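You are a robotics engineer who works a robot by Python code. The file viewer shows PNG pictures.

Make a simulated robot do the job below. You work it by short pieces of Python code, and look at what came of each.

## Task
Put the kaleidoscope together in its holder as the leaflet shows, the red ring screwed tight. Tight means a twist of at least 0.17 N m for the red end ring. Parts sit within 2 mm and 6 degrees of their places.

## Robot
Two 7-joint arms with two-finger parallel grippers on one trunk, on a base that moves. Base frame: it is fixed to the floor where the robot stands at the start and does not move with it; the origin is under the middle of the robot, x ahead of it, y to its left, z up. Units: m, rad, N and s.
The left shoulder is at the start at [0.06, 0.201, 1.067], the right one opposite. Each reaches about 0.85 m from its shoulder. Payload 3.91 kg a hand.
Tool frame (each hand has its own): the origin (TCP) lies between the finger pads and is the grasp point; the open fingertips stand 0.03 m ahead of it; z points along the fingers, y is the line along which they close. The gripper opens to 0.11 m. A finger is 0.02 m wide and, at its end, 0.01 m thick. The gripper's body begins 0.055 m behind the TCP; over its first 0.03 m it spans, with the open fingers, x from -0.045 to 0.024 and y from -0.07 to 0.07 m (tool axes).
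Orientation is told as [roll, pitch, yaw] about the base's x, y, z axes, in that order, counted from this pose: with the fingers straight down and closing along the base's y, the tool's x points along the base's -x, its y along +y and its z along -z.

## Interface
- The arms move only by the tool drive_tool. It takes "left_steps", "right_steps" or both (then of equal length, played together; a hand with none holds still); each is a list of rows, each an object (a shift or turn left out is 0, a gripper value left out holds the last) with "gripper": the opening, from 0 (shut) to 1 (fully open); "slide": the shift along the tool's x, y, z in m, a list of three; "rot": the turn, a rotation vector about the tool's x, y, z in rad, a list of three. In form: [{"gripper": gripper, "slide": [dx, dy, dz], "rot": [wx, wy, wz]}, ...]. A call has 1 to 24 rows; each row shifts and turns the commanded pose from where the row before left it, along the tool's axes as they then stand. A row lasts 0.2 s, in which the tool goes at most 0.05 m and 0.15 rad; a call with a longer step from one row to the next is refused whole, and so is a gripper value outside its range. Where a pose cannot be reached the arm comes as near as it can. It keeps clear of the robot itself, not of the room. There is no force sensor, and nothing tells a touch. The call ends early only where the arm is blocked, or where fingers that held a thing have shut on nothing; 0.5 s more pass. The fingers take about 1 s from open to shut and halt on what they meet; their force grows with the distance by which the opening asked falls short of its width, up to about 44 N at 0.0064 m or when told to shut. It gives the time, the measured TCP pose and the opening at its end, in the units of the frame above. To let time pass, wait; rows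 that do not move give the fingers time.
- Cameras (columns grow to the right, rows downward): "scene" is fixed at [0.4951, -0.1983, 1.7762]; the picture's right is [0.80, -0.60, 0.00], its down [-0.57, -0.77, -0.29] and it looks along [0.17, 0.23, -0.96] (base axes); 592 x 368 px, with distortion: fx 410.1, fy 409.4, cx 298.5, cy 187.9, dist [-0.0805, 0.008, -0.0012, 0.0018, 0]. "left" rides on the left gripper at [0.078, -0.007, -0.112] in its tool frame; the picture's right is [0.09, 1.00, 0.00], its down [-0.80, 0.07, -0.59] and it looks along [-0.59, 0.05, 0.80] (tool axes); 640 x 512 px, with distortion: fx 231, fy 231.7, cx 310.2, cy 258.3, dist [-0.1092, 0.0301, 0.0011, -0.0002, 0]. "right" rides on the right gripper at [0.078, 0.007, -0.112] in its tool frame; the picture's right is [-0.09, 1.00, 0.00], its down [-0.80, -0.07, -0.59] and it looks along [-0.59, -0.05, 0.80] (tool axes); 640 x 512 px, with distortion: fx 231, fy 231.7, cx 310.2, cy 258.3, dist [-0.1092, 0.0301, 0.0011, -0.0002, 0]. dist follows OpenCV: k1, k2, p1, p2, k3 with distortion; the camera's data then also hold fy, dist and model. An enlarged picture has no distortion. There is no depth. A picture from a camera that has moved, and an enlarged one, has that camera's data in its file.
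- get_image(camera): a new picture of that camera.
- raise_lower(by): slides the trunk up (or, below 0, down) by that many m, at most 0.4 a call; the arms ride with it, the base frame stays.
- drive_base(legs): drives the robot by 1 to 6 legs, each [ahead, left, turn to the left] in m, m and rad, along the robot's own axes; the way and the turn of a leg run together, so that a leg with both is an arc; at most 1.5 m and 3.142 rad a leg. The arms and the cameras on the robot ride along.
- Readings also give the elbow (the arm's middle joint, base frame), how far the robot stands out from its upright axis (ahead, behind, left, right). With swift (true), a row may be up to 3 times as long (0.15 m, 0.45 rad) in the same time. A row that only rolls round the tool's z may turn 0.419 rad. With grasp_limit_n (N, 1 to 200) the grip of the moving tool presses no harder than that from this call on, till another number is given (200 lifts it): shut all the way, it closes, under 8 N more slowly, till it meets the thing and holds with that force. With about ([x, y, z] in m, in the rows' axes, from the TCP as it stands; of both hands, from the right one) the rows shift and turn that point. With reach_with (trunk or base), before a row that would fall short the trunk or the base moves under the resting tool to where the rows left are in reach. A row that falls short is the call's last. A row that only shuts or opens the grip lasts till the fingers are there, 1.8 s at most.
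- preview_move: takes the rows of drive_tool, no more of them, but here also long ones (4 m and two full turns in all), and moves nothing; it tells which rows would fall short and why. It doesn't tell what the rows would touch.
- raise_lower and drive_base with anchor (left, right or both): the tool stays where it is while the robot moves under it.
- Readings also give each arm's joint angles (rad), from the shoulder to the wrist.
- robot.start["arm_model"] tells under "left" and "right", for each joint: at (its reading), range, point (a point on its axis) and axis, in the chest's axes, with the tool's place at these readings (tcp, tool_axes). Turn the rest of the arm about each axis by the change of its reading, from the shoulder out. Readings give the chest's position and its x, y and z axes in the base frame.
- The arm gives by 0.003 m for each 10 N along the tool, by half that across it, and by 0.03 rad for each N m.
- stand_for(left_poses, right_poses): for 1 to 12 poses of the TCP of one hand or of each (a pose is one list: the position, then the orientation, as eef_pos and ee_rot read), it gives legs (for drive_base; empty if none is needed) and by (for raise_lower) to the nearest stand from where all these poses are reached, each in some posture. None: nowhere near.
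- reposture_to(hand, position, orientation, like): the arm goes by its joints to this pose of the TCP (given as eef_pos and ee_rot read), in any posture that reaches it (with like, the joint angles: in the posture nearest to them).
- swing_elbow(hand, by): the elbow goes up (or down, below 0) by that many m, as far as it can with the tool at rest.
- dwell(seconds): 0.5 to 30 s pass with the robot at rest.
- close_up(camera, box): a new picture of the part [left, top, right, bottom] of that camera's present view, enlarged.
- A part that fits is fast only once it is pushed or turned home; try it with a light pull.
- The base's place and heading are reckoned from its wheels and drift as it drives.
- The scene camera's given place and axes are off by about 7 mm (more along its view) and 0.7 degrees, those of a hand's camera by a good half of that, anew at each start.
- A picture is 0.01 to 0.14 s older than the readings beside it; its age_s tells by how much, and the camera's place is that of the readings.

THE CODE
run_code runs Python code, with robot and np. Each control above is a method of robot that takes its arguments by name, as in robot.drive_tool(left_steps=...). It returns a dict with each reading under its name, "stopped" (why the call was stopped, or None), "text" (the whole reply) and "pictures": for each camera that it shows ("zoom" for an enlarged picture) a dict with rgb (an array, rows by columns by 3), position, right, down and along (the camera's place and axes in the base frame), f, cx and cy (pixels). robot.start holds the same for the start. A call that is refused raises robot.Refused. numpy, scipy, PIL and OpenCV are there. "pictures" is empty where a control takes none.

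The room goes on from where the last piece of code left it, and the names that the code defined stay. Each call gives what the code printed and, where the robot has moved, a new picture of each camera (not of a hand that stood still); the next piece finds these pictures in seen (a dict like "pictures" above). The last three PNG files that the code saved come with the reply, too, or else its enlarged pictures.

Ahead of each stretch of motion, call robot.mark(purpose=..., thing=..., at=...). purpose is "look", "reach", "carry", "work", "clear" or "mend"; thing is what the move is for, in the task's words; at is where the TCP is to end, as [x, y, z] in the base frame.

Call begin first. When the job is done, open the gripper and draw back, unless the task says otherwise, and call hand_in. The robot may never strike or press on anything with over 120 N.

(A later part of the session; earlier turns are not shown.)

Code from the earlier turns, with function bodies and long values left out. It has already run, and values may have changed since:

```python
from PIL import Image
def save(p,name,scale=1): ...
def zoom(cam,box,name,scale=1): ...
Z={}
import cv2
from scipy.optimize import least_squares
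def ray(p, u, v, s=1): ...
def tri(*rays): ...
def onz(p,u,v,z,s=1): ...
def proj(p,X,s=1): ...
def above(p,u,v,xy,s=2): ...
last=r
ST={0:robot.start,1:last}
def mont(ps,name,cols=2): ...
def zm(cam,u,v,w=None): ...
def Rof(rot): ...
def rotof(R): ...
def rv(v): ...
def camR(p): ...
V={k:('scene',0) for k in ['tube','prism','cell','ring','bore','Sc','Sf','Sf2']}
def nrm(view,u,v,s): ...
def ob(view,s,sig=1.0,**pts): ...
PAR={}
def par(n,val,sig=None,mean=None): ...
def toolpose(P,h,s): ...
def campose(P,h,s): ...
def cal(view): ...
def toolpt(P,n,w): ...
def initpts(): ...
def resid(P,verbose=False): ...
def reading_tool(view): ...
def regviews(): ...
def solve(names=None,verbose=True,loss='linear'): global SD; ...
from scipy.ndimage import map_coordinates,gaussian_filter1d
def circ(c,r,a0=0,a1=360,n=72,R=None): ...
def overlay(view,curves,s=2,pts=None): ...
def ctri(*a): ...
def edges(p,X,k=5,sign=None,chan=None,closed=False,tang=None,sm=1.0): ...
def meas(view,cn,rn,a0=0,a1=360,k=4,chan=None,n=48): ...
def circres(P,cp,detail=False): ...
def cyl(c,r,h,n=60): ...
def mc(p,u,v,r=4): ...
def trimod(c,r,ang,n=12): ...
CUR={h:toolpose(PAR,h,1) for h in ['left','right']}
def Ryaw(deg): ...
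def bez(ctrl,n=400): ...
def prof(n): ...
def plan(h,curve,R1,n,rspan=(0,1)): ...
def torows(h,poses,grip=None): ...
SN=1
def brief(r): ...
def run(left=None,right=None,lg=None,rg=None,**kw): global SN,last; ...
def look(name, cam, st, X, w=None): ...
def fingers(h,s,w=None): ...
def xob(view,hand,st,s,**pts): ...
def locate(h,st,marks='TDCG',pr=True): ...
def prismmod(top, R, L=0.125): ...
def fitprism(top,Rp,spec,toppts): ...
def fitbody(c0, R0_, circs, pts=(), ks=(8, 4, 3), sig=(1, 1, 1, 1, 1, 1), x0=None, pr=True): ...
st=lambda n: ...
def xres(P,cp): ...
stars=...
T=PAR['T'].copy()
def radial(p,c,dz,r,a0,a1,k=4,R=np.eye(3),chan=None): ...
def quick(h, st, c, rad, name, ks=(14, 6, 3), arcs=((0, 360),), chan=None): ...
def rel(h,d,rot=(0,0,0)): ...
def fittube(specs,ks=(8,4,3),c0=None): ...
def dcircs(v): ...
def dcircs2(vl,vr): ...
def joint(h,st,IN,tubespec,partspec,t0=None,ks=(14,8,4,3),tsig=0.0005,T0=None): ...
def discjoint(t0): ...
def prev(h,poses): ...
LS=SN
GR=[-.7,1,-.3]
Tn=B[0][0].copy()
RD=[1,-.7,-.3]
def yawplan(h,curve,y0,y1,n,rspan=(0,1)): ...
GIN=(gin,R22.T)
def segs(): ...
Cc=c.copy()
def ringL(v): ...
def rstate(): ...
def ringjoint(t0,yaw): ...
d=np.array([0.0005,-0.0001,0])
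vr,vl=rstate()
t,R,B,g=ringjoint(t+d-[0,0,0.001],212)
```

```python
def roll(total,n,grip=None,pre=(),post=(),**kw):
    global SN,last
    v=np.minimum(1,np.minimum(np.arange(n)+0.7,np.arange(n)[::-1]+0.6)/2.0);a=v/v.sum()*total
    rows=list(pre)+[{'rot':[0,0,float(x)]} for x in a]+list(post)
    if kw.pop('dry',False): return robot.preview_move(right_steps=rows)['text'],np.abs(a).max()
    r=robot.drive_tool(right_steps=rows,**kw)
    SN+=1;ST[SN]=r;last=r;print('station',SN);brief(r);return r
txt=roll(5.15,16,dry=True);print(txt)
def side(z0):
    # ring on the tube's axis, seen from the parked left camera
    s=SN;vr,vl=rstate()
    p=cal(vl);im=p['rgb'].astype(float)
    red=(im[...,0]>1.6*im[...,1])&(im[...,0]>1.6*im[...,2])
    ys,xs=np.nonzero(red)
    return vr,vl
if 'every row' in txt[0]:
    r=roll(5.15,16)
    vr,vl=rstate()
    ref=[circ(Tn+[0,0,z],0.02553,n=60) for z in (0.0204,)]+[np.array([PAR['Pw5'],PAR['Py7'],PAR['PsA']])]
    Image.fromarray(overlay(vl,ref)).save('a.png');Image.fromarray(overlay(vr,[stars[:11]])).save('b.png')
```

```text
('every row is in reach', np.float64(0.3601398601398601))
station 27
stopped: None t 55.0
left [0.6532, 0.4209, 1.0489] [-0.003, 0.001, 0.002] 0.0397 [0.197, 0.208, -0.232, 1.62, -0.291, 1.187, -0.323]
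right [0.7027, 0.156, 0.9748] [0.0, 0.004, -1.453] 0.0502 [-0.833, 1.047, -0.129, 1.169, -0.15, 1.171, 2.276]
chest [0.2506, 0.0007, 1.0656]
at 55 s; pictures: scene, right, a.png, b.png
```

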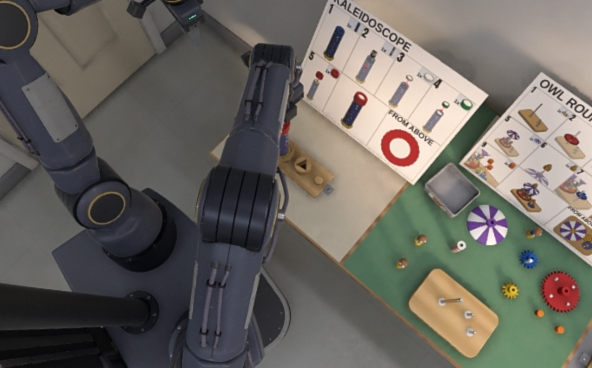

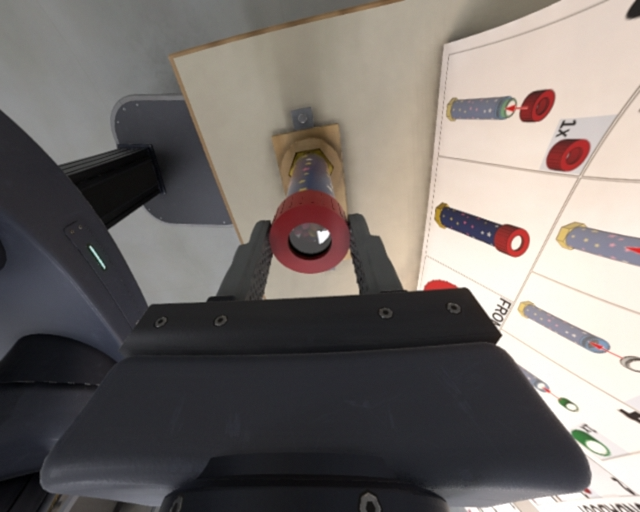

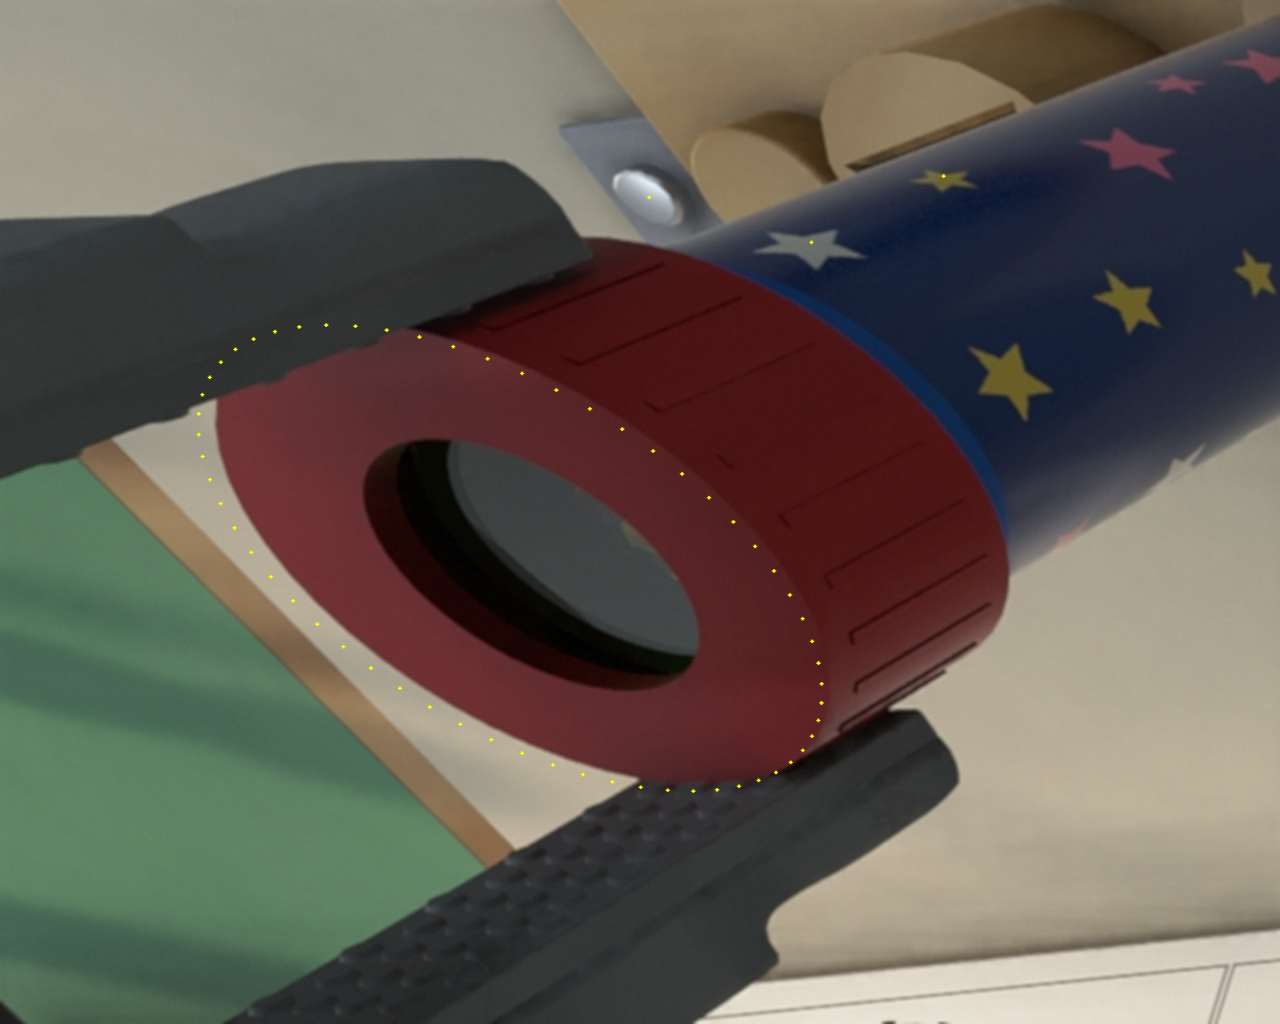

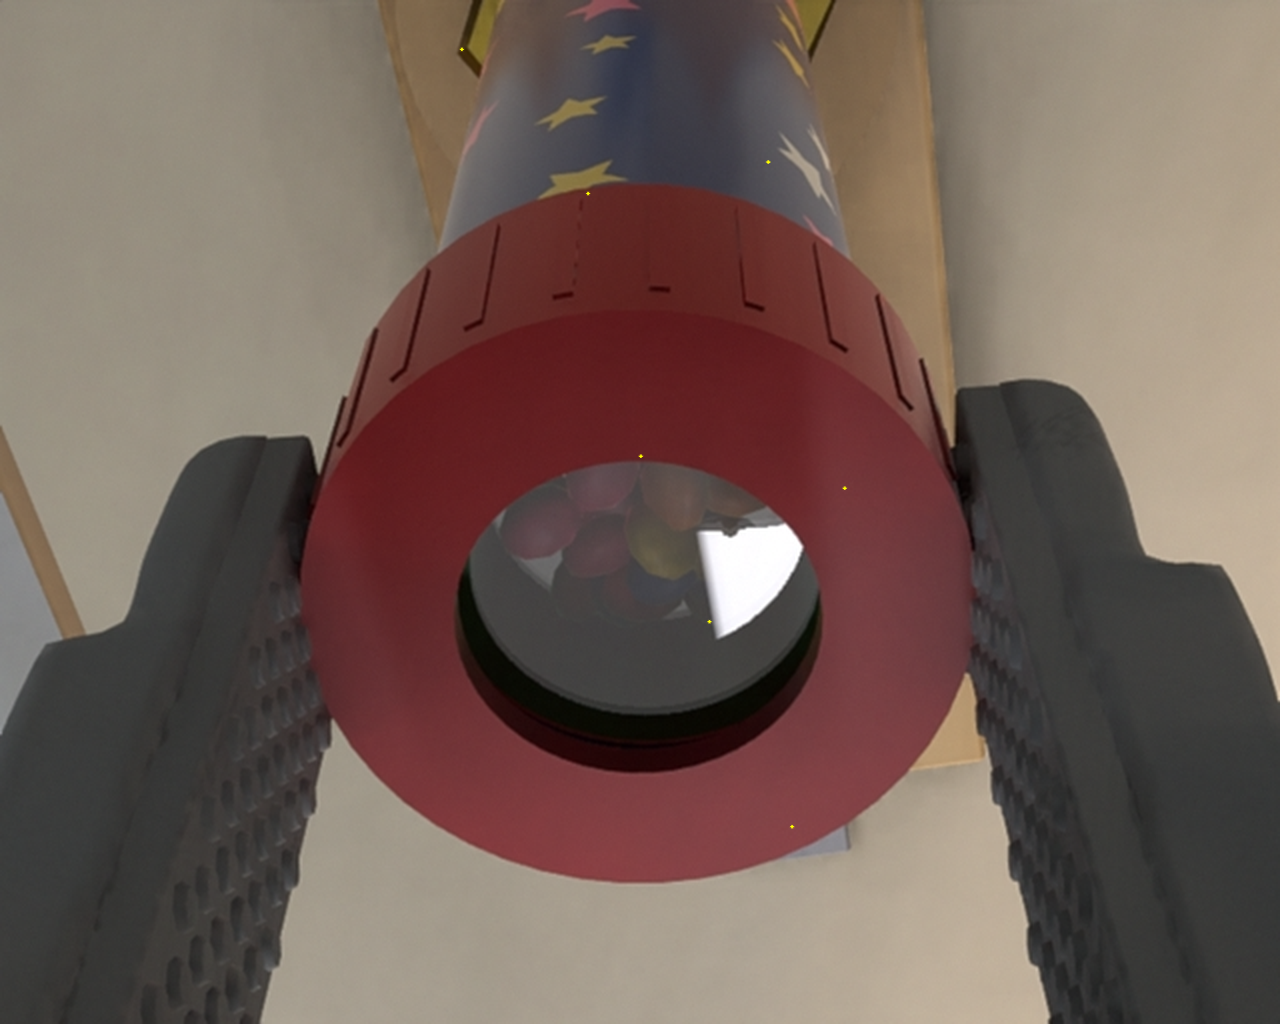

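```python
def ringz(vl,z0,arcs,pr=False):
    p=cal(vl);x=np.array([0,0,z0])
    specs=[(0,-0.0105,0.022,85,170,[-.3,0,1])]+[(1,dz,r,a0,a1,ch) for dz,r,a0,a1,ch in arcs]
    def body(x,b): return Tn+[x[0],x[1],x[2]*b]
    for k in (9,6,4,3):
        data=[]
        for b,dz,r_,a0,a1,ch in specs:
            q=circ([0,0,dz],r_,a0,a1,max(8,int((a1-a0)/4)));tg=np.cross([0,0,1],q)/r_
            if b==0: continue
            uv,keep=edges(p,body(x,b)+q,k,chan=ch,tang=tg)
            if len(keep): data.append((b,q[keep],tg[keep],uv))
        # white star centroid
        u,v=proj(p,PAR['Pw5'])[0];im=p['rgb'][int(v)-22:int(v)+22,int(u)-45:int(u)+45].astype(float)
        m=((im[...,0]>0.62*im[...,2])&(im[...,1]>0.9*im[...,0])).astype(np.uint8);n,lab,stt,cen=cv2.connectedComponentsWithStats(m);j=lab[22,45];star=cen[j]+[int(u)-45,int(v)-22]
        def f(x):
            out=[]
            for b,q,tg,uv in data:
                a=proj(p,body(x,b)+q);d=proj(p,body(x,b)+q+tg*1e-4)-a;d/=np.linalg.norm(d,axis=1)[:,None];out.append((uv-a)[:,1]*d[:,0]-(uv-a)[:,0]*d[:,1])
            w=PAR['Pw5']-T;w=rv([0,0,x[3]])@w if len(x)>3 else w
            out.append((proj(p,Tn+0.91*np.array([x[0],x[1],0])+w)[0]-star)*5)
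            return np.concatenate(out)
        s=least_squares(f,np.r_[x,0][:4],loss='soft_l1',f_scale=0.7,x_scale=1e-3);x=s.x
    print(vl,'tube shift mm',x[:2]*1000,'ring top mm %.2f'%(x[2]*1000),'tube yaw deg %.2f'%np.degrees(x[3]),'n',len(s.fun),'mad %.2f'%np.median(np.abs(s.fun)))
    return x
A212=[(0,0.02553,-40,15,RD),(0,0.02553,200,260,RD)]
Am83=[(0,0.02553,-100,-20,RD),(0,0.01398,70,160,RD)]
for v in ['L25t','L26t']: ringz(v,0.0205,A212)
ringz('L27t',0.0187,Am83)
def ribphase(vr,g):
    # rib pattern phase in the tool frame (deg, period 15)
    p=cal(vr);tt,Rt=toolpose(PAR,*V[vr]);a=np.radians(np.arange(-45,45,0.25));best=[]
    im=p['rgb'][...,0].astype(float)
    dzs=np.arange(0.0012,0.0045,0.0002)
    M=np.array([map_coordinates(im,proj(p,tt+(g+np.stack([0.0258*np.cos(a),0.0258*np.sin(a),0*a+dz],1))@Rt.T).T[::-1],order=1) for dz in dzs])
    s=(M.max(0)-M.min(0))/M.mean(0);s-=s.mean();c=(s*np.exp(1j*a*24)).sum()
    return round(float(np.degrees(np.angle(c))/24),2),round(float(abs(c)/len(a)),3)
for v in ['R24t','R25t','R26t','R27t']: print(v,ribphase(v,g))
for tot in (0.6,0.9): print(tot,roll(tot,4,dry=True))
for tot in (-5.5,-5.8): print(tot,roll(tot,16,dry=True))
```

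```text
L25t tube shift mm [-1.5204  1.5219] ring top mm 21.37 tube yaw deg 6.46 n 28 mad 0.44
L26t tube shift mm [-1.1782  2.2173] ring top mm 21.61 tube yaw deg 7.18 n 28 mad 0.50
L27t tube shift mm [-0.9899  1.044 ] ring top mm 20.08 tube yaw deg 4.21 n 43 mad 1.19
R24t (-6.97, 0.126)
R25t (-7.01, 0.125)
R26t (-7.04, 0.123)
R27t (-6.9, 0.12)
0.6 ('every row is in reach', np.float64(0.22173913043478263))
0.9 ('every row is in reach', np.float64(0.33260869565217394))
-5.5 ('every row is in reach', np.float64(0.3846153846153846))
-5.8 ('every row is in reach', np.float64(0.4055944055944055))
at 55 s; pictures: scene
```

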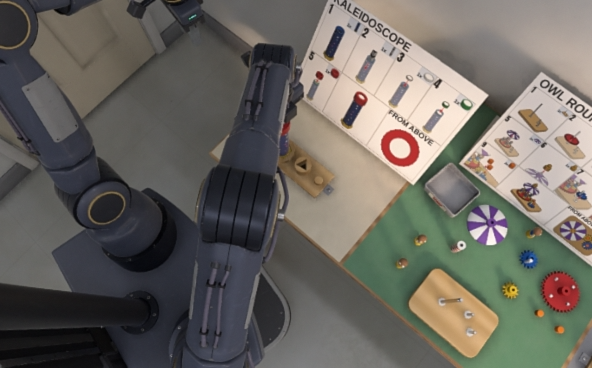

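```python
def ringtool(vr,g0):
    tt,Rt=toolpose(PAR,*V[vr]);a=np.degrees(rotof(Rt)[2])
    cr,_,x=fitbody(tt+Rt@g0,np.eye(3),[(vr,0,0.02553,a-60,a+60,RD),(vr,0,0.01398,a+100,a+260,RD),(vr,-0.0243,0.02553,a+140,a+220,RD)],ks=(12,8,4,3),sig=(1,1,1,1e-6,1e-6,1e-6),pr=False)
    return Rt.T@(cr-tt)
def check():
    global g,vr,vl
    vr,vl=rstate();g=ringtool(vr,g);print(vr,'ring in tool',g*1000,'rib phase',ribphase(vr,g))
    return [overlay(vl,ref,1),Z[vr]['rgb']]
r=roll(-5.4,16,pre=[{'gripper':0.55}],post=[{'gripper':0.55},{'gripper':0}],grasp_limit_n=9)
ims=check()
if r['stopped'] is None and 0.049<r['right_gripper_width']<0.053:
    r=roll(5.45,16,pre=[{'slide':[0,0,0.0017],'rot':[0,0,0.05]}])
    ims+=check()
mont(ims,'a.png')
```

```text
station 28
stopped: None t 60.3
left [0.6533, 0.4209, 1.0488] [-0.003, 0.001, 0.002] 0.0397 [0.197, 0.208, -0.234, 1.62, -0.291, 1.185, -0.323]
right [0.7022, 0.1556, 0.9713] [-0.002, 0.0, -2.335] 0.0502 [-0.353, 1.218, 0.855, 1.173, -1.019, 1.454, -2.688]
chest [0.251, 0.0005, 1.0656]
R28t ring in tool [ 0.7184 -0.0228 12.6621] rib phase (2.43, 0.137)
station 29
stopped: None t 64.1
left [0.6532, 0.4209, 1.0489] [-0.003, 0.001, 0.002] 0.0397 [0.197, 0.209, -0.234, 1.621, -0.291, 1.183, -0.323]
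right [0.7032, 0.1566, 0.9705] [0.0, 0.001, -1.55] 0.0502 [-0.845, 1.054, -0.157, 1.175, -0.126, 1.161, 2.36]
chest [0.2507, 0.0007, 1.0663]
R29t ring in tool [ 0.7644 -0.0018 12.6073] rib phase (2.4, 0.126)
at 64 s; pictures: scene, right, a.png
```

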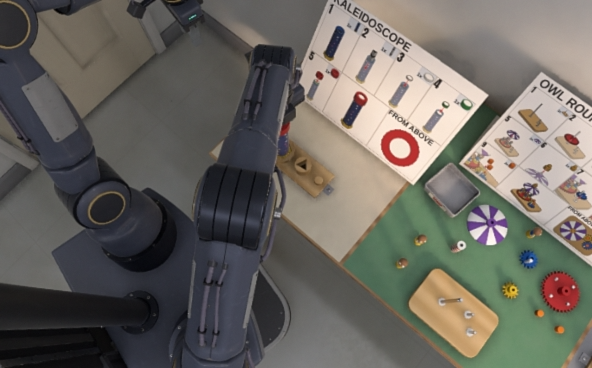

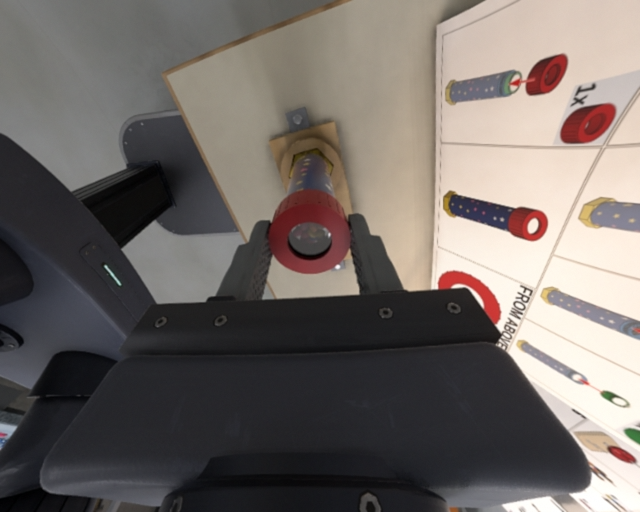

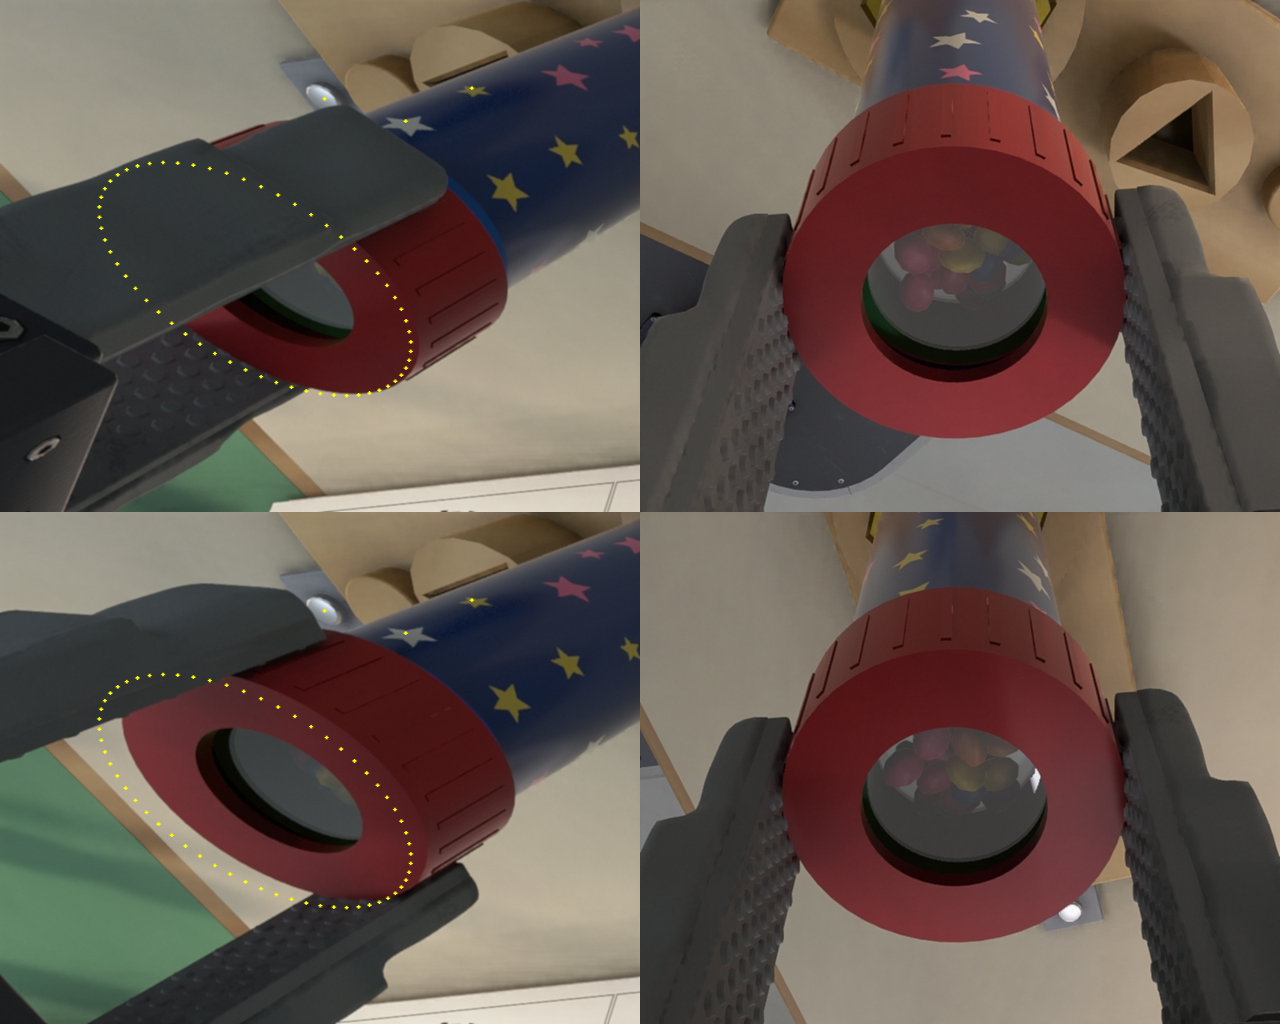

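```python
def ringz2(vl,z0,arcs):
    # lateral shift free, shift along the view fixed
    p=cal(vl);az=np.arctan2(*(p['position']-Tn)[[1,0]]);Rz_=rv([0,0,az])
    x=np.array([0,z0])
    for k in (10,6,4,3):
        data=[]
        cen=lambda x:Tn+Rz_@[0,x[0],x[1]]
        for dz,r_,a0,a1,ch in arcs:
            q=circ([0,0,dz],r_,a0,a1,max(8,int((a1-a0)/4)));tg=np.cross([0,0,1],q)/r_
            uv,keep=edges(p,cen(x)+q,k,chan=ch,tang=tg)
            if len(keep): data.append((q[keep],tg[keep],uv))
        def f(x):
            out=[]
            for q,tg,uv in data:
                a=proj(p,cen(x)+q);d=proj(p,cen(x)+q+tg*1e-4)-a;d/=np.linalg.norm(d,axis=1)[:,None];out.append((uv-a)[:,1]*d[:,0]-(uv-a)[:,0]*d[:,1])
            return np.concatenate(out)
        s=least_squares(f,x,loss='soft_l1',f_scale=0.7,x_scale=1e-3);x=s.x
    print(vl,'lateral %.2f ring top %.2f'%tuple(x*1000),len(s.fun),'mad %.2f'%np.median(np.abs(s.fun)))
ringz2('L26t',0.0205,A212);ringz2('L27t',0.0187,Am83);ringz2('L29t',0.0165,Am83)
r=roll(-5.5,16,pre=[{'gripper':0.55}],post=[{'gripper':0.55},{'gripper':0}],grasp_limit_n=9)
ims=check()
if r['stopped'] is None and 0.049<r['right_gripper_width']<0.053:
    r=roll(5.45,17,pre=[{'slide':[0,0,0.0017],'rot':[0,0,0.05]}])
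    ims+=check();ringz2(vl,0.015,Am83)
mont(ims,'a.png')
```

```text
L26t lateral 0.13 ring top 20.06 26 mad 0.25
L27t lateral 0.07 ring top 19.12 42 mad 1.08
L29t lateral -0.47 ring top 16.68 42 mad 0.30
station 30
stopped: None t 69.7
left [0.6534, 0.4208, 1.0487] [-0.003, 0.001, 0.002] 0.0397 [0.197, 0.209, -0.234, 1.623, -0.291, 1.182, -0.323]
right [0.7027, 0.1568, 0.9703] [0.002, 0.001, -2.331] 0.0496 [-0.353, 1.22, 0.852, 1.176, -1.023, 1.447, -2.686]
chest [0.2497, 0.0023, 1.0675]
R30t ring in tool [ 0.4097 -0.0095 12.4252] rib phase (2.4, 0.143)
station 31
stopped: None t 73.8
left [0.6532, 0.4209, 1.0488] [-0.003, 0.001, 0.002] 0.0397 [0.197, 0.208, -0.232, 1.62, -0.291, 1.185, -0.323]
right [0.7022, 0.157, 0.9685] [0.002, -0.002, -1.549] 0.0496 [-0.843, 1.056, -0.148, 1.173, -0.138, 1.161, 2.368]
chest [0.2508, 0.0008, 1.0675]
R31t ring in tool [ 0.4436 -0.0012 12.3148] rib phase (2.24, 0.122)
L31t lateral -0.50 ring top 14.95 42 mad 0.20
at 74 s; pictures: scene, a.png
```

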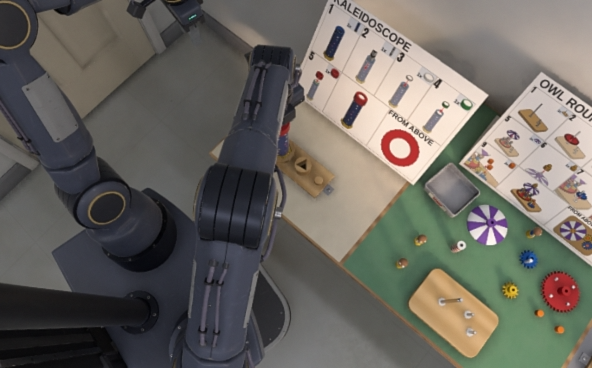

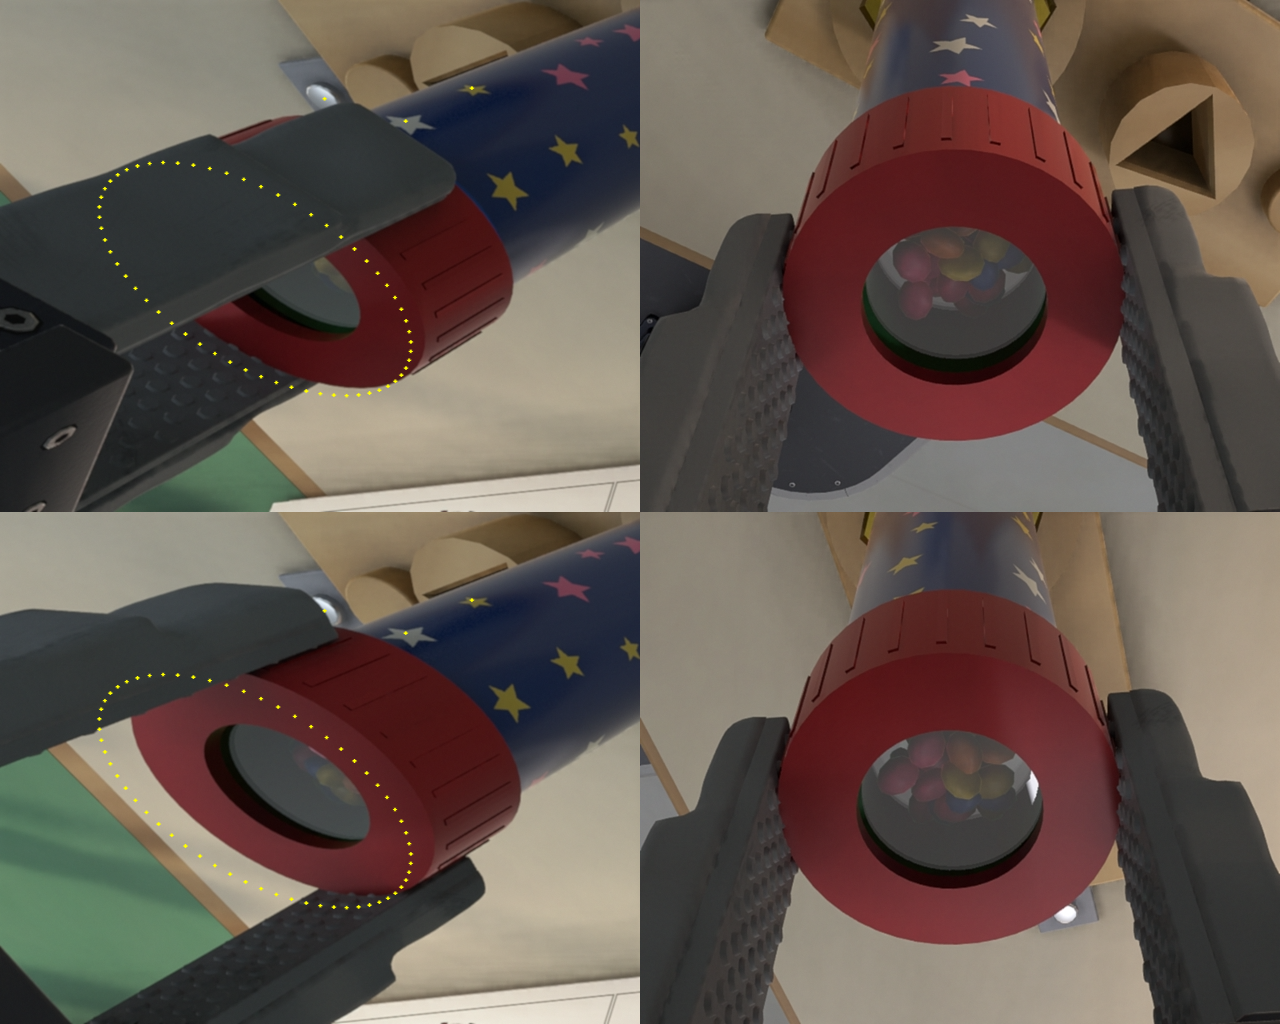

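```python
r=roll(-4.9,15,pre=[{'gripper':0.55}],post=[{'gripper':0.55},{'gripper':0}],grasp_limit_n=9)
ims=check();y0=r['right_ee_rot'][2];ph0=ribphase(vr,g)[0];turned=0
def lag(r): return (r['right_ee_rot'][2]-(y0-turned)+np.pi)%(2*np.pi)-np.pi
if r['stopped'] is None and 0.049<r['right_gripper_width']<0.053:
    r=roll(2.8,10,pre=[{'slide':[0,0,0.0009],'rot':[0,0,0.05]}]);turned+=2.85
    ims+=check();print('lag',lag(r),'slip',(ribphase(vr,g)[0]-ph0+7.5)%15-7.5)
mont(ims,'a.png')
```

```text
station 32
stopped: None t 79.4
left [0.6533, 0.4208, 1.0488] [-0.003, 0.001, 0.002] 0.0397 [0.197, 0.208, -0.234, 1.621, -0.291, 1.183, -0.323]
right [0.7023, 0.1568, 0.9687] [-0.002, 0.001, -2.932] 0.0493 [-0.377, 1.192, 0.78, 1.18, -0.96, 1.405, -2.11]
chest [0.251, -0.0002, 1.0688]
R32t ring in tool [-0.6017  0.0097 12.2716] rib phase (-1.79, 0.117)
station 33
stopped: None t 82.2
left [0.6533, 0.4209, 1.0489] [-0.003, 0.001, 0.002] 0.0397 [0.197, 0.208, -0.232, 1.62, -0.291, 1.185, -0.323]
right [0.7024, 0.1569, 0.9667] [0.002, 0.006, 0.509] 0.0502 [-0.611, 1.073, 0.288, 1.169, -0.527, 1.236, 0.525]
chest [0.2499, 0.001, 1.067]
R33t ring in tool [-1.3754 -0.0524 12.842 ] rib phase (-6.98, 0.061)
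lag 0.007814692820414137 slip -5.19
at 82 s; pictures: scene, right, a.png
```

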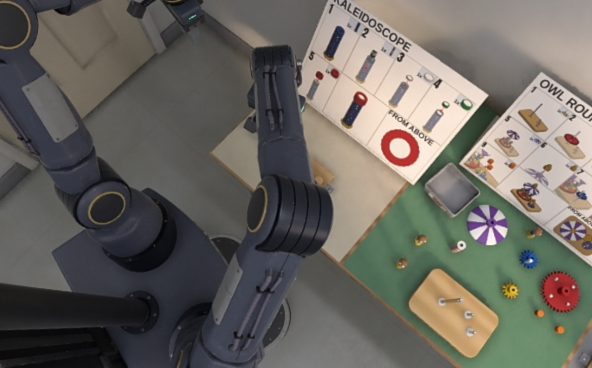

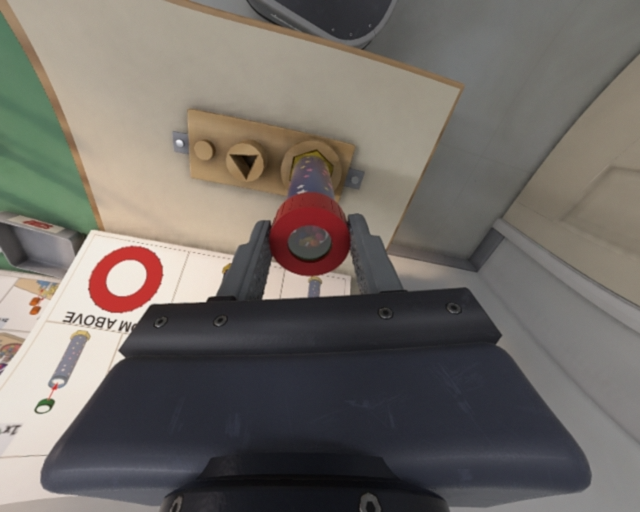

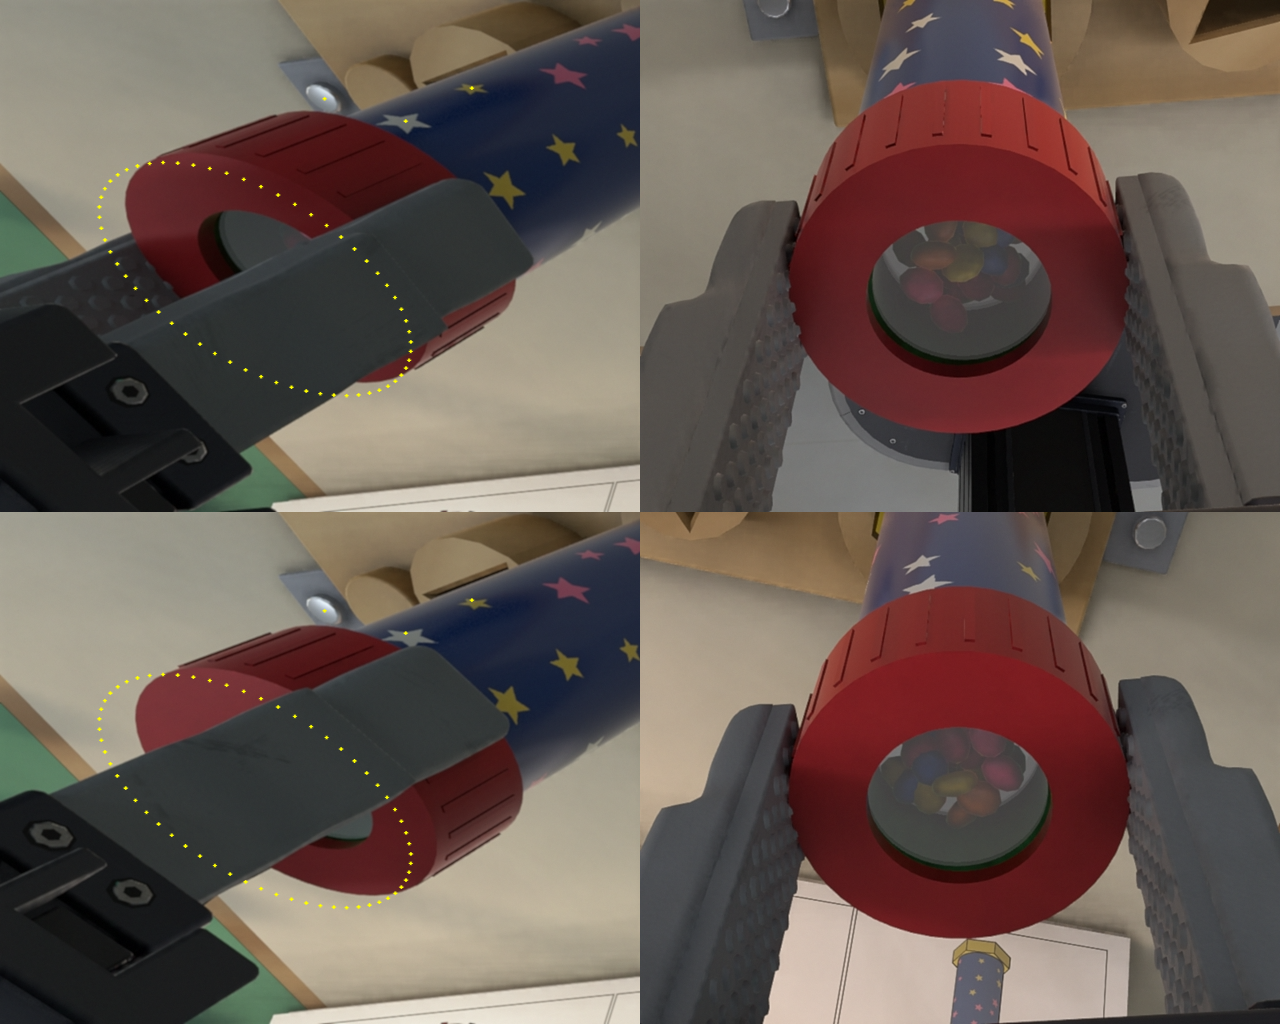

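```python
ph1=ribphase(vr,g)[0]
r=roll(0.10,3,pre=[{'gripper':0}],grasp_limit_n=13);turned+=0.10
ims=check();print('lag',lag(r),'slip deg',(ribphase(vr,g)[0]-ph1+7.5)%15-7.5,'of',np.degrees(0.10))
look('Ra','right',SN,PAR['PsA']);look('Rb','right',SN,PAR['Pm3'])
mont(ims,'a.png')
```

```text
station 34
stopped: None t 83.3
left [0.6533, 0.4209, 1.0488] [-0.003, 0.001, 0.002] 0.0397 [0.197, 0.208, -0.232, 1.62, -0.291, 1.185, -0.323]
right [0.7021, 0.1568, 0.9667] [0.001, 0.002, 0.415] 0.0509 [-0.621, 1.068, 0.267, 1.175, -0.51, 1.225, 0.614]
chest [0.2499, 0.001, 1.067]
R34t ring in tool [-1.9614 -0.0739 12.8873] rib phase (2.68, 0.051)
lag 0.013814692820414365 slip deg -5.34 of 5.729577951308233
at 83 s; pictures: scene, right, a.png
```

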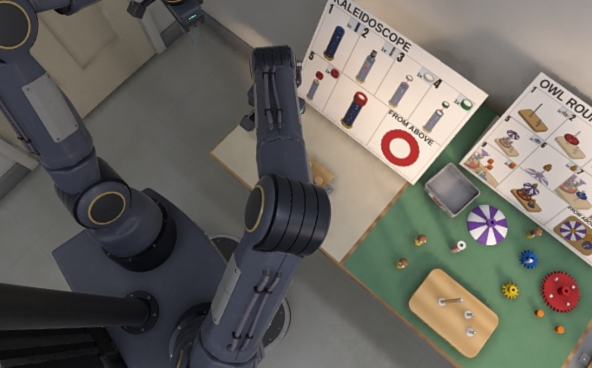

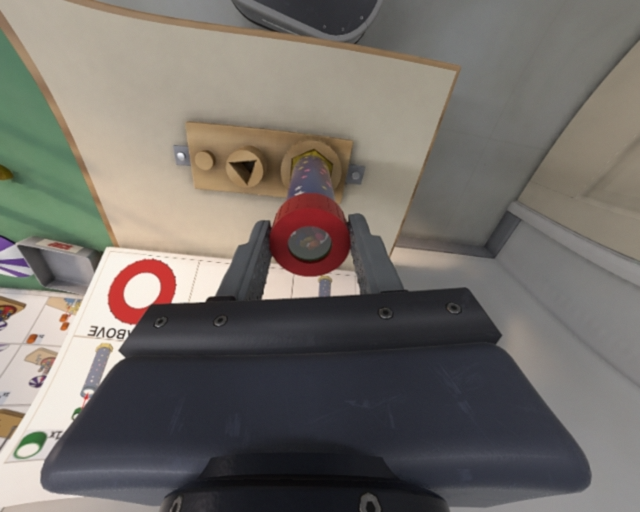

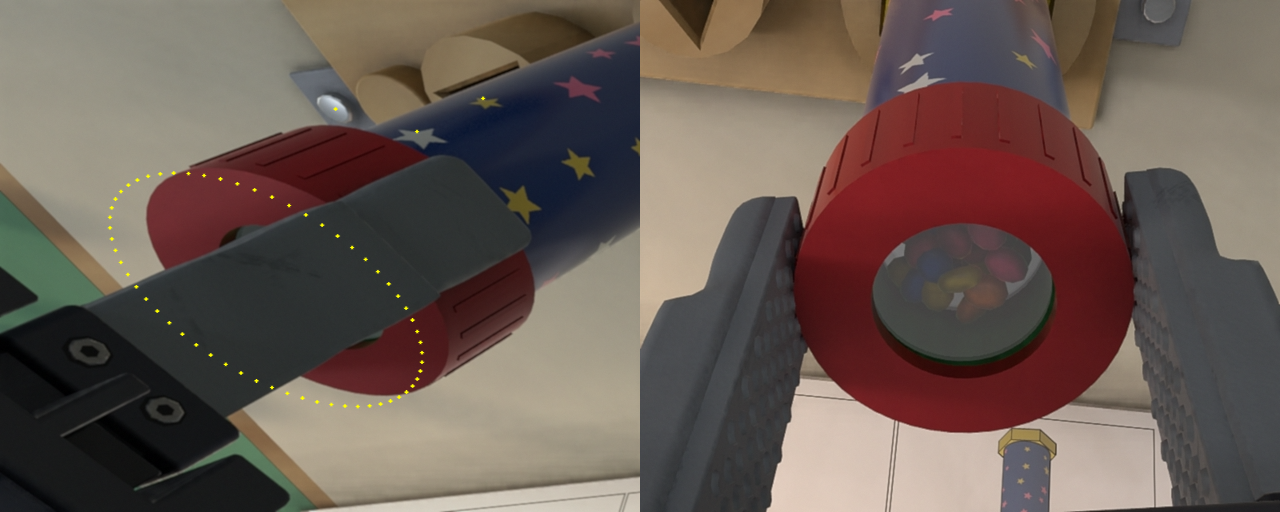

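```python
ya=r['right_ee_rot'][2]
END=np.array([0.60,-0.16,1.10])
robot.mark(purpose='clear',thing='red end ring',at=[float(x) for x in END])
CUR['right']=(np.array(r['right_eef_pos']),Rof(r['right_ee_rot']))
r=run(right=[CUR['right']],rg=0.62)
print('spring-back',ya-r['right_ee_rot'][2])
t0=np.array(r['right_eef_pos']);CUR['right']=(t0,Rof(r['right_ee_rot']))
a=t0+[0,0,0.035]
ps=plan('right',np.vstack([bez([t0,a]),bez([a,a+[0,0,0.09],END])[1:]]),Ryaw(0),14,(0.15,1))
r=run(right=ps,left=[CUR['left']]*len(ps),rg=1.0,lg=1.0)
look('Lf','left',LS,Tn,110);look('Lf2','left',LS,Tn-[0,0,0.05],170);look('Sf3','scene',0,Tn-[0,0,0.06],110);look('Rf','right',SN,Tn-[0,0,0.06],170)
c,Rc,x=fitbody(Tn+[0,0,0.0141],np.eye(3),[('Lf',0,0.02553,-150,20,RD),('Lf',0,0.01398,70,160,RD),('Lf',-0.0243,0.02553,50,190,RD),('Sf3',0,0.02553,-15,135,RD),('Sf3',0,0.01398,180,300,RD)],ks=(7,4,3),sig=(1,1,1,1,1,1e-6))
print('ring',(c-Tn)*1000,np.degrees(x[3:]))
mont([overlay('Lf2',[np.array([PAR['P'+k] for k in ['w5','y7','r3','y5']])],1),overlay('Sf3',[stars],1),Z['Rf']['rgb'],Z['Lf']['rgb']],'a.png')
```

```text
station 35
stopped: None t 84.1
left [0.6534, 0.4208, 1.0488] [-0.003, 0.001, 0.002] 0.0397 [0.197, 0.208, -0.232, 1.62, -0.291, 1.185, -0.323]
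right [0.7027, 0.1571, 0.967] [-0.006, 0.0, 0.398] 0.0686 [-0.628, 1.07, 0.26, 1.171, -0.511, 1.227, 0.632]
chest [0.25, 0.001, 1.067]
spring-back 0.01699999999999996
station 36
stopped: None t 87.3
left [0.6534, 0.42, 1.0487] [0.0, -0.002, 0.002] 0.11 [0.195, 0.209, -0.234, 1.621, -0.293, 1.18, -0.321]
right [0.5986, -0.1627, 1.0989] [0.012, 0.001, 0.004] 0.11 [-0.227, 0.084, 0.164, 1.908, -0.34, 1.3, 0.497]
chest [0.2495, -0.0002, 1.0667]
   ('Lf', 0, 0.02553, -150, 20) 28 med -0.13 mad 0.10
   ('Lf', 0, 0.01398, 70, 160) 15 med 0.12 mad 0.17
   ('Lf', -0.0243, 0.02553, 50, 190) 23 med -0.69 mad 0.27
   ('Sf3', 0, 0.02553, -15, 135) 25 med -0.44 mad 0.46
   ('Sf3', 0, 0.01398, 180, 300) 20 med -0.16 mad 0.52
ring [ 0.1838  0.0225 14.8617] [ 0.0526  0.1782 -0.    ]
at 87 s; pictures: scene, right, left, a.png
```

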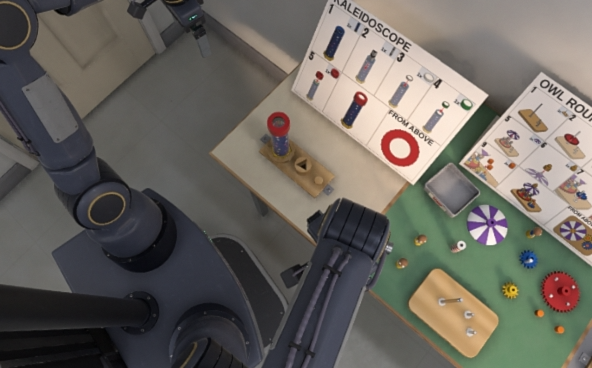

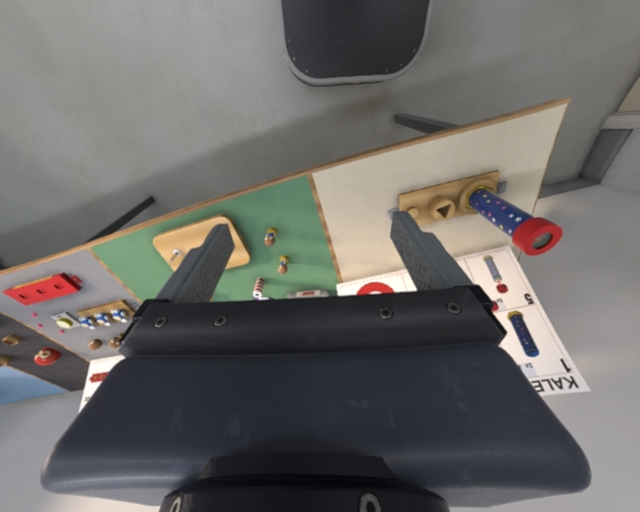

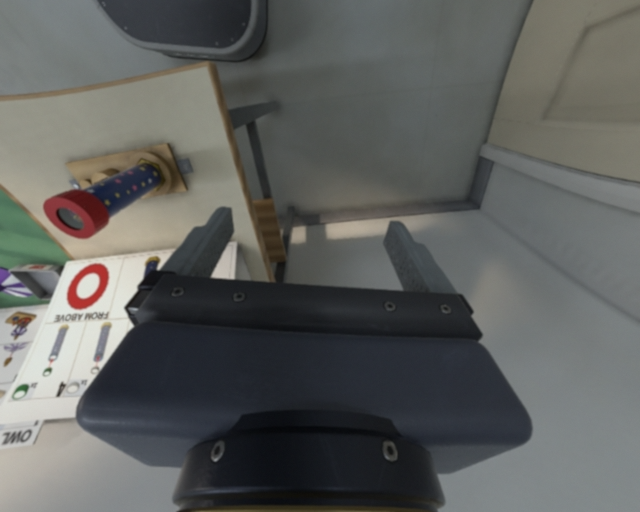

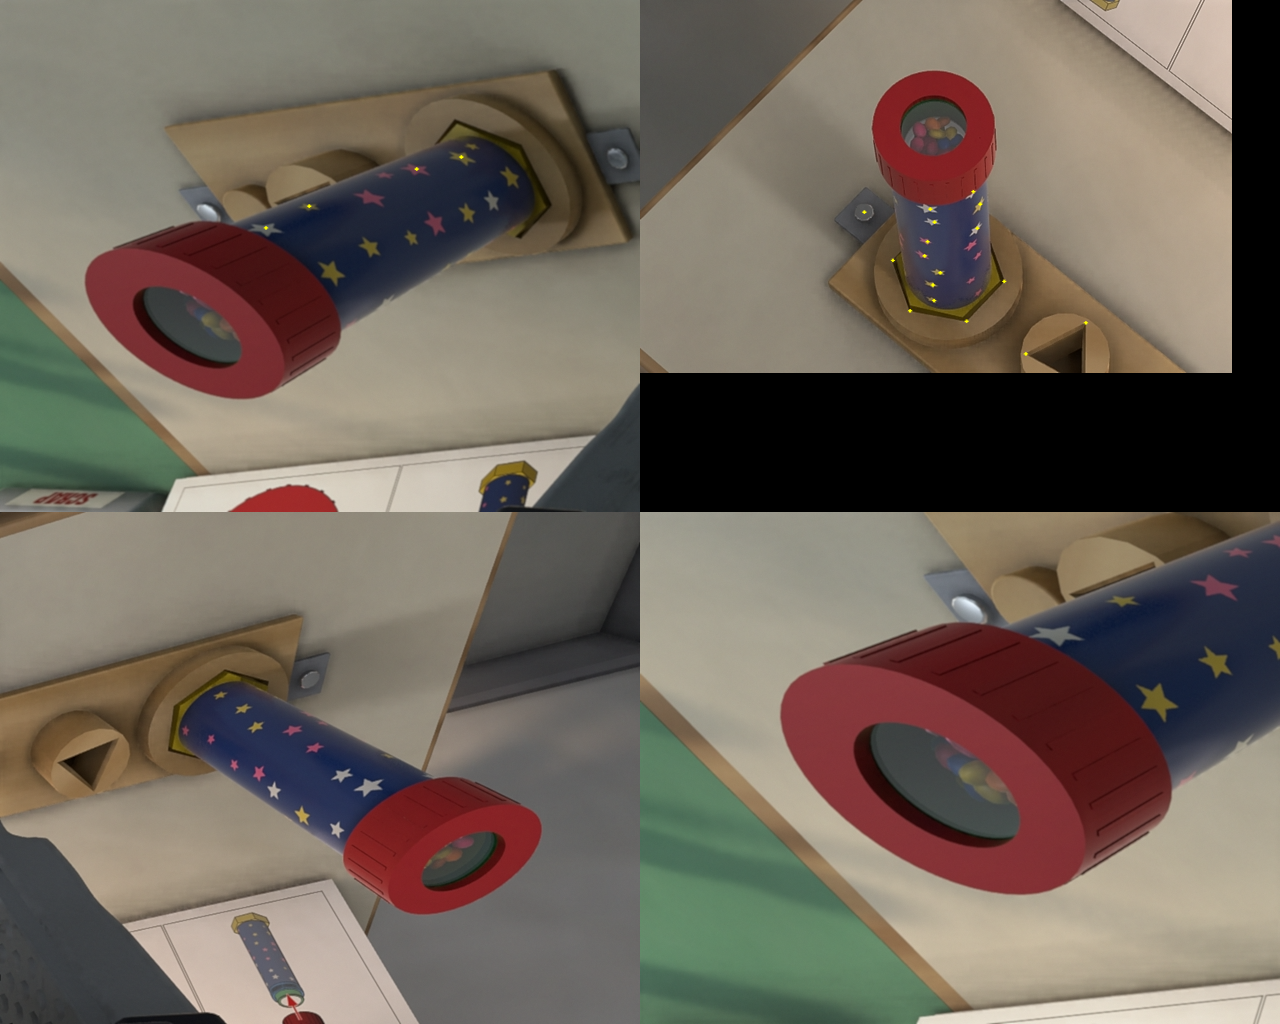

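Request:
hand_in()

```text
Handed in.
```

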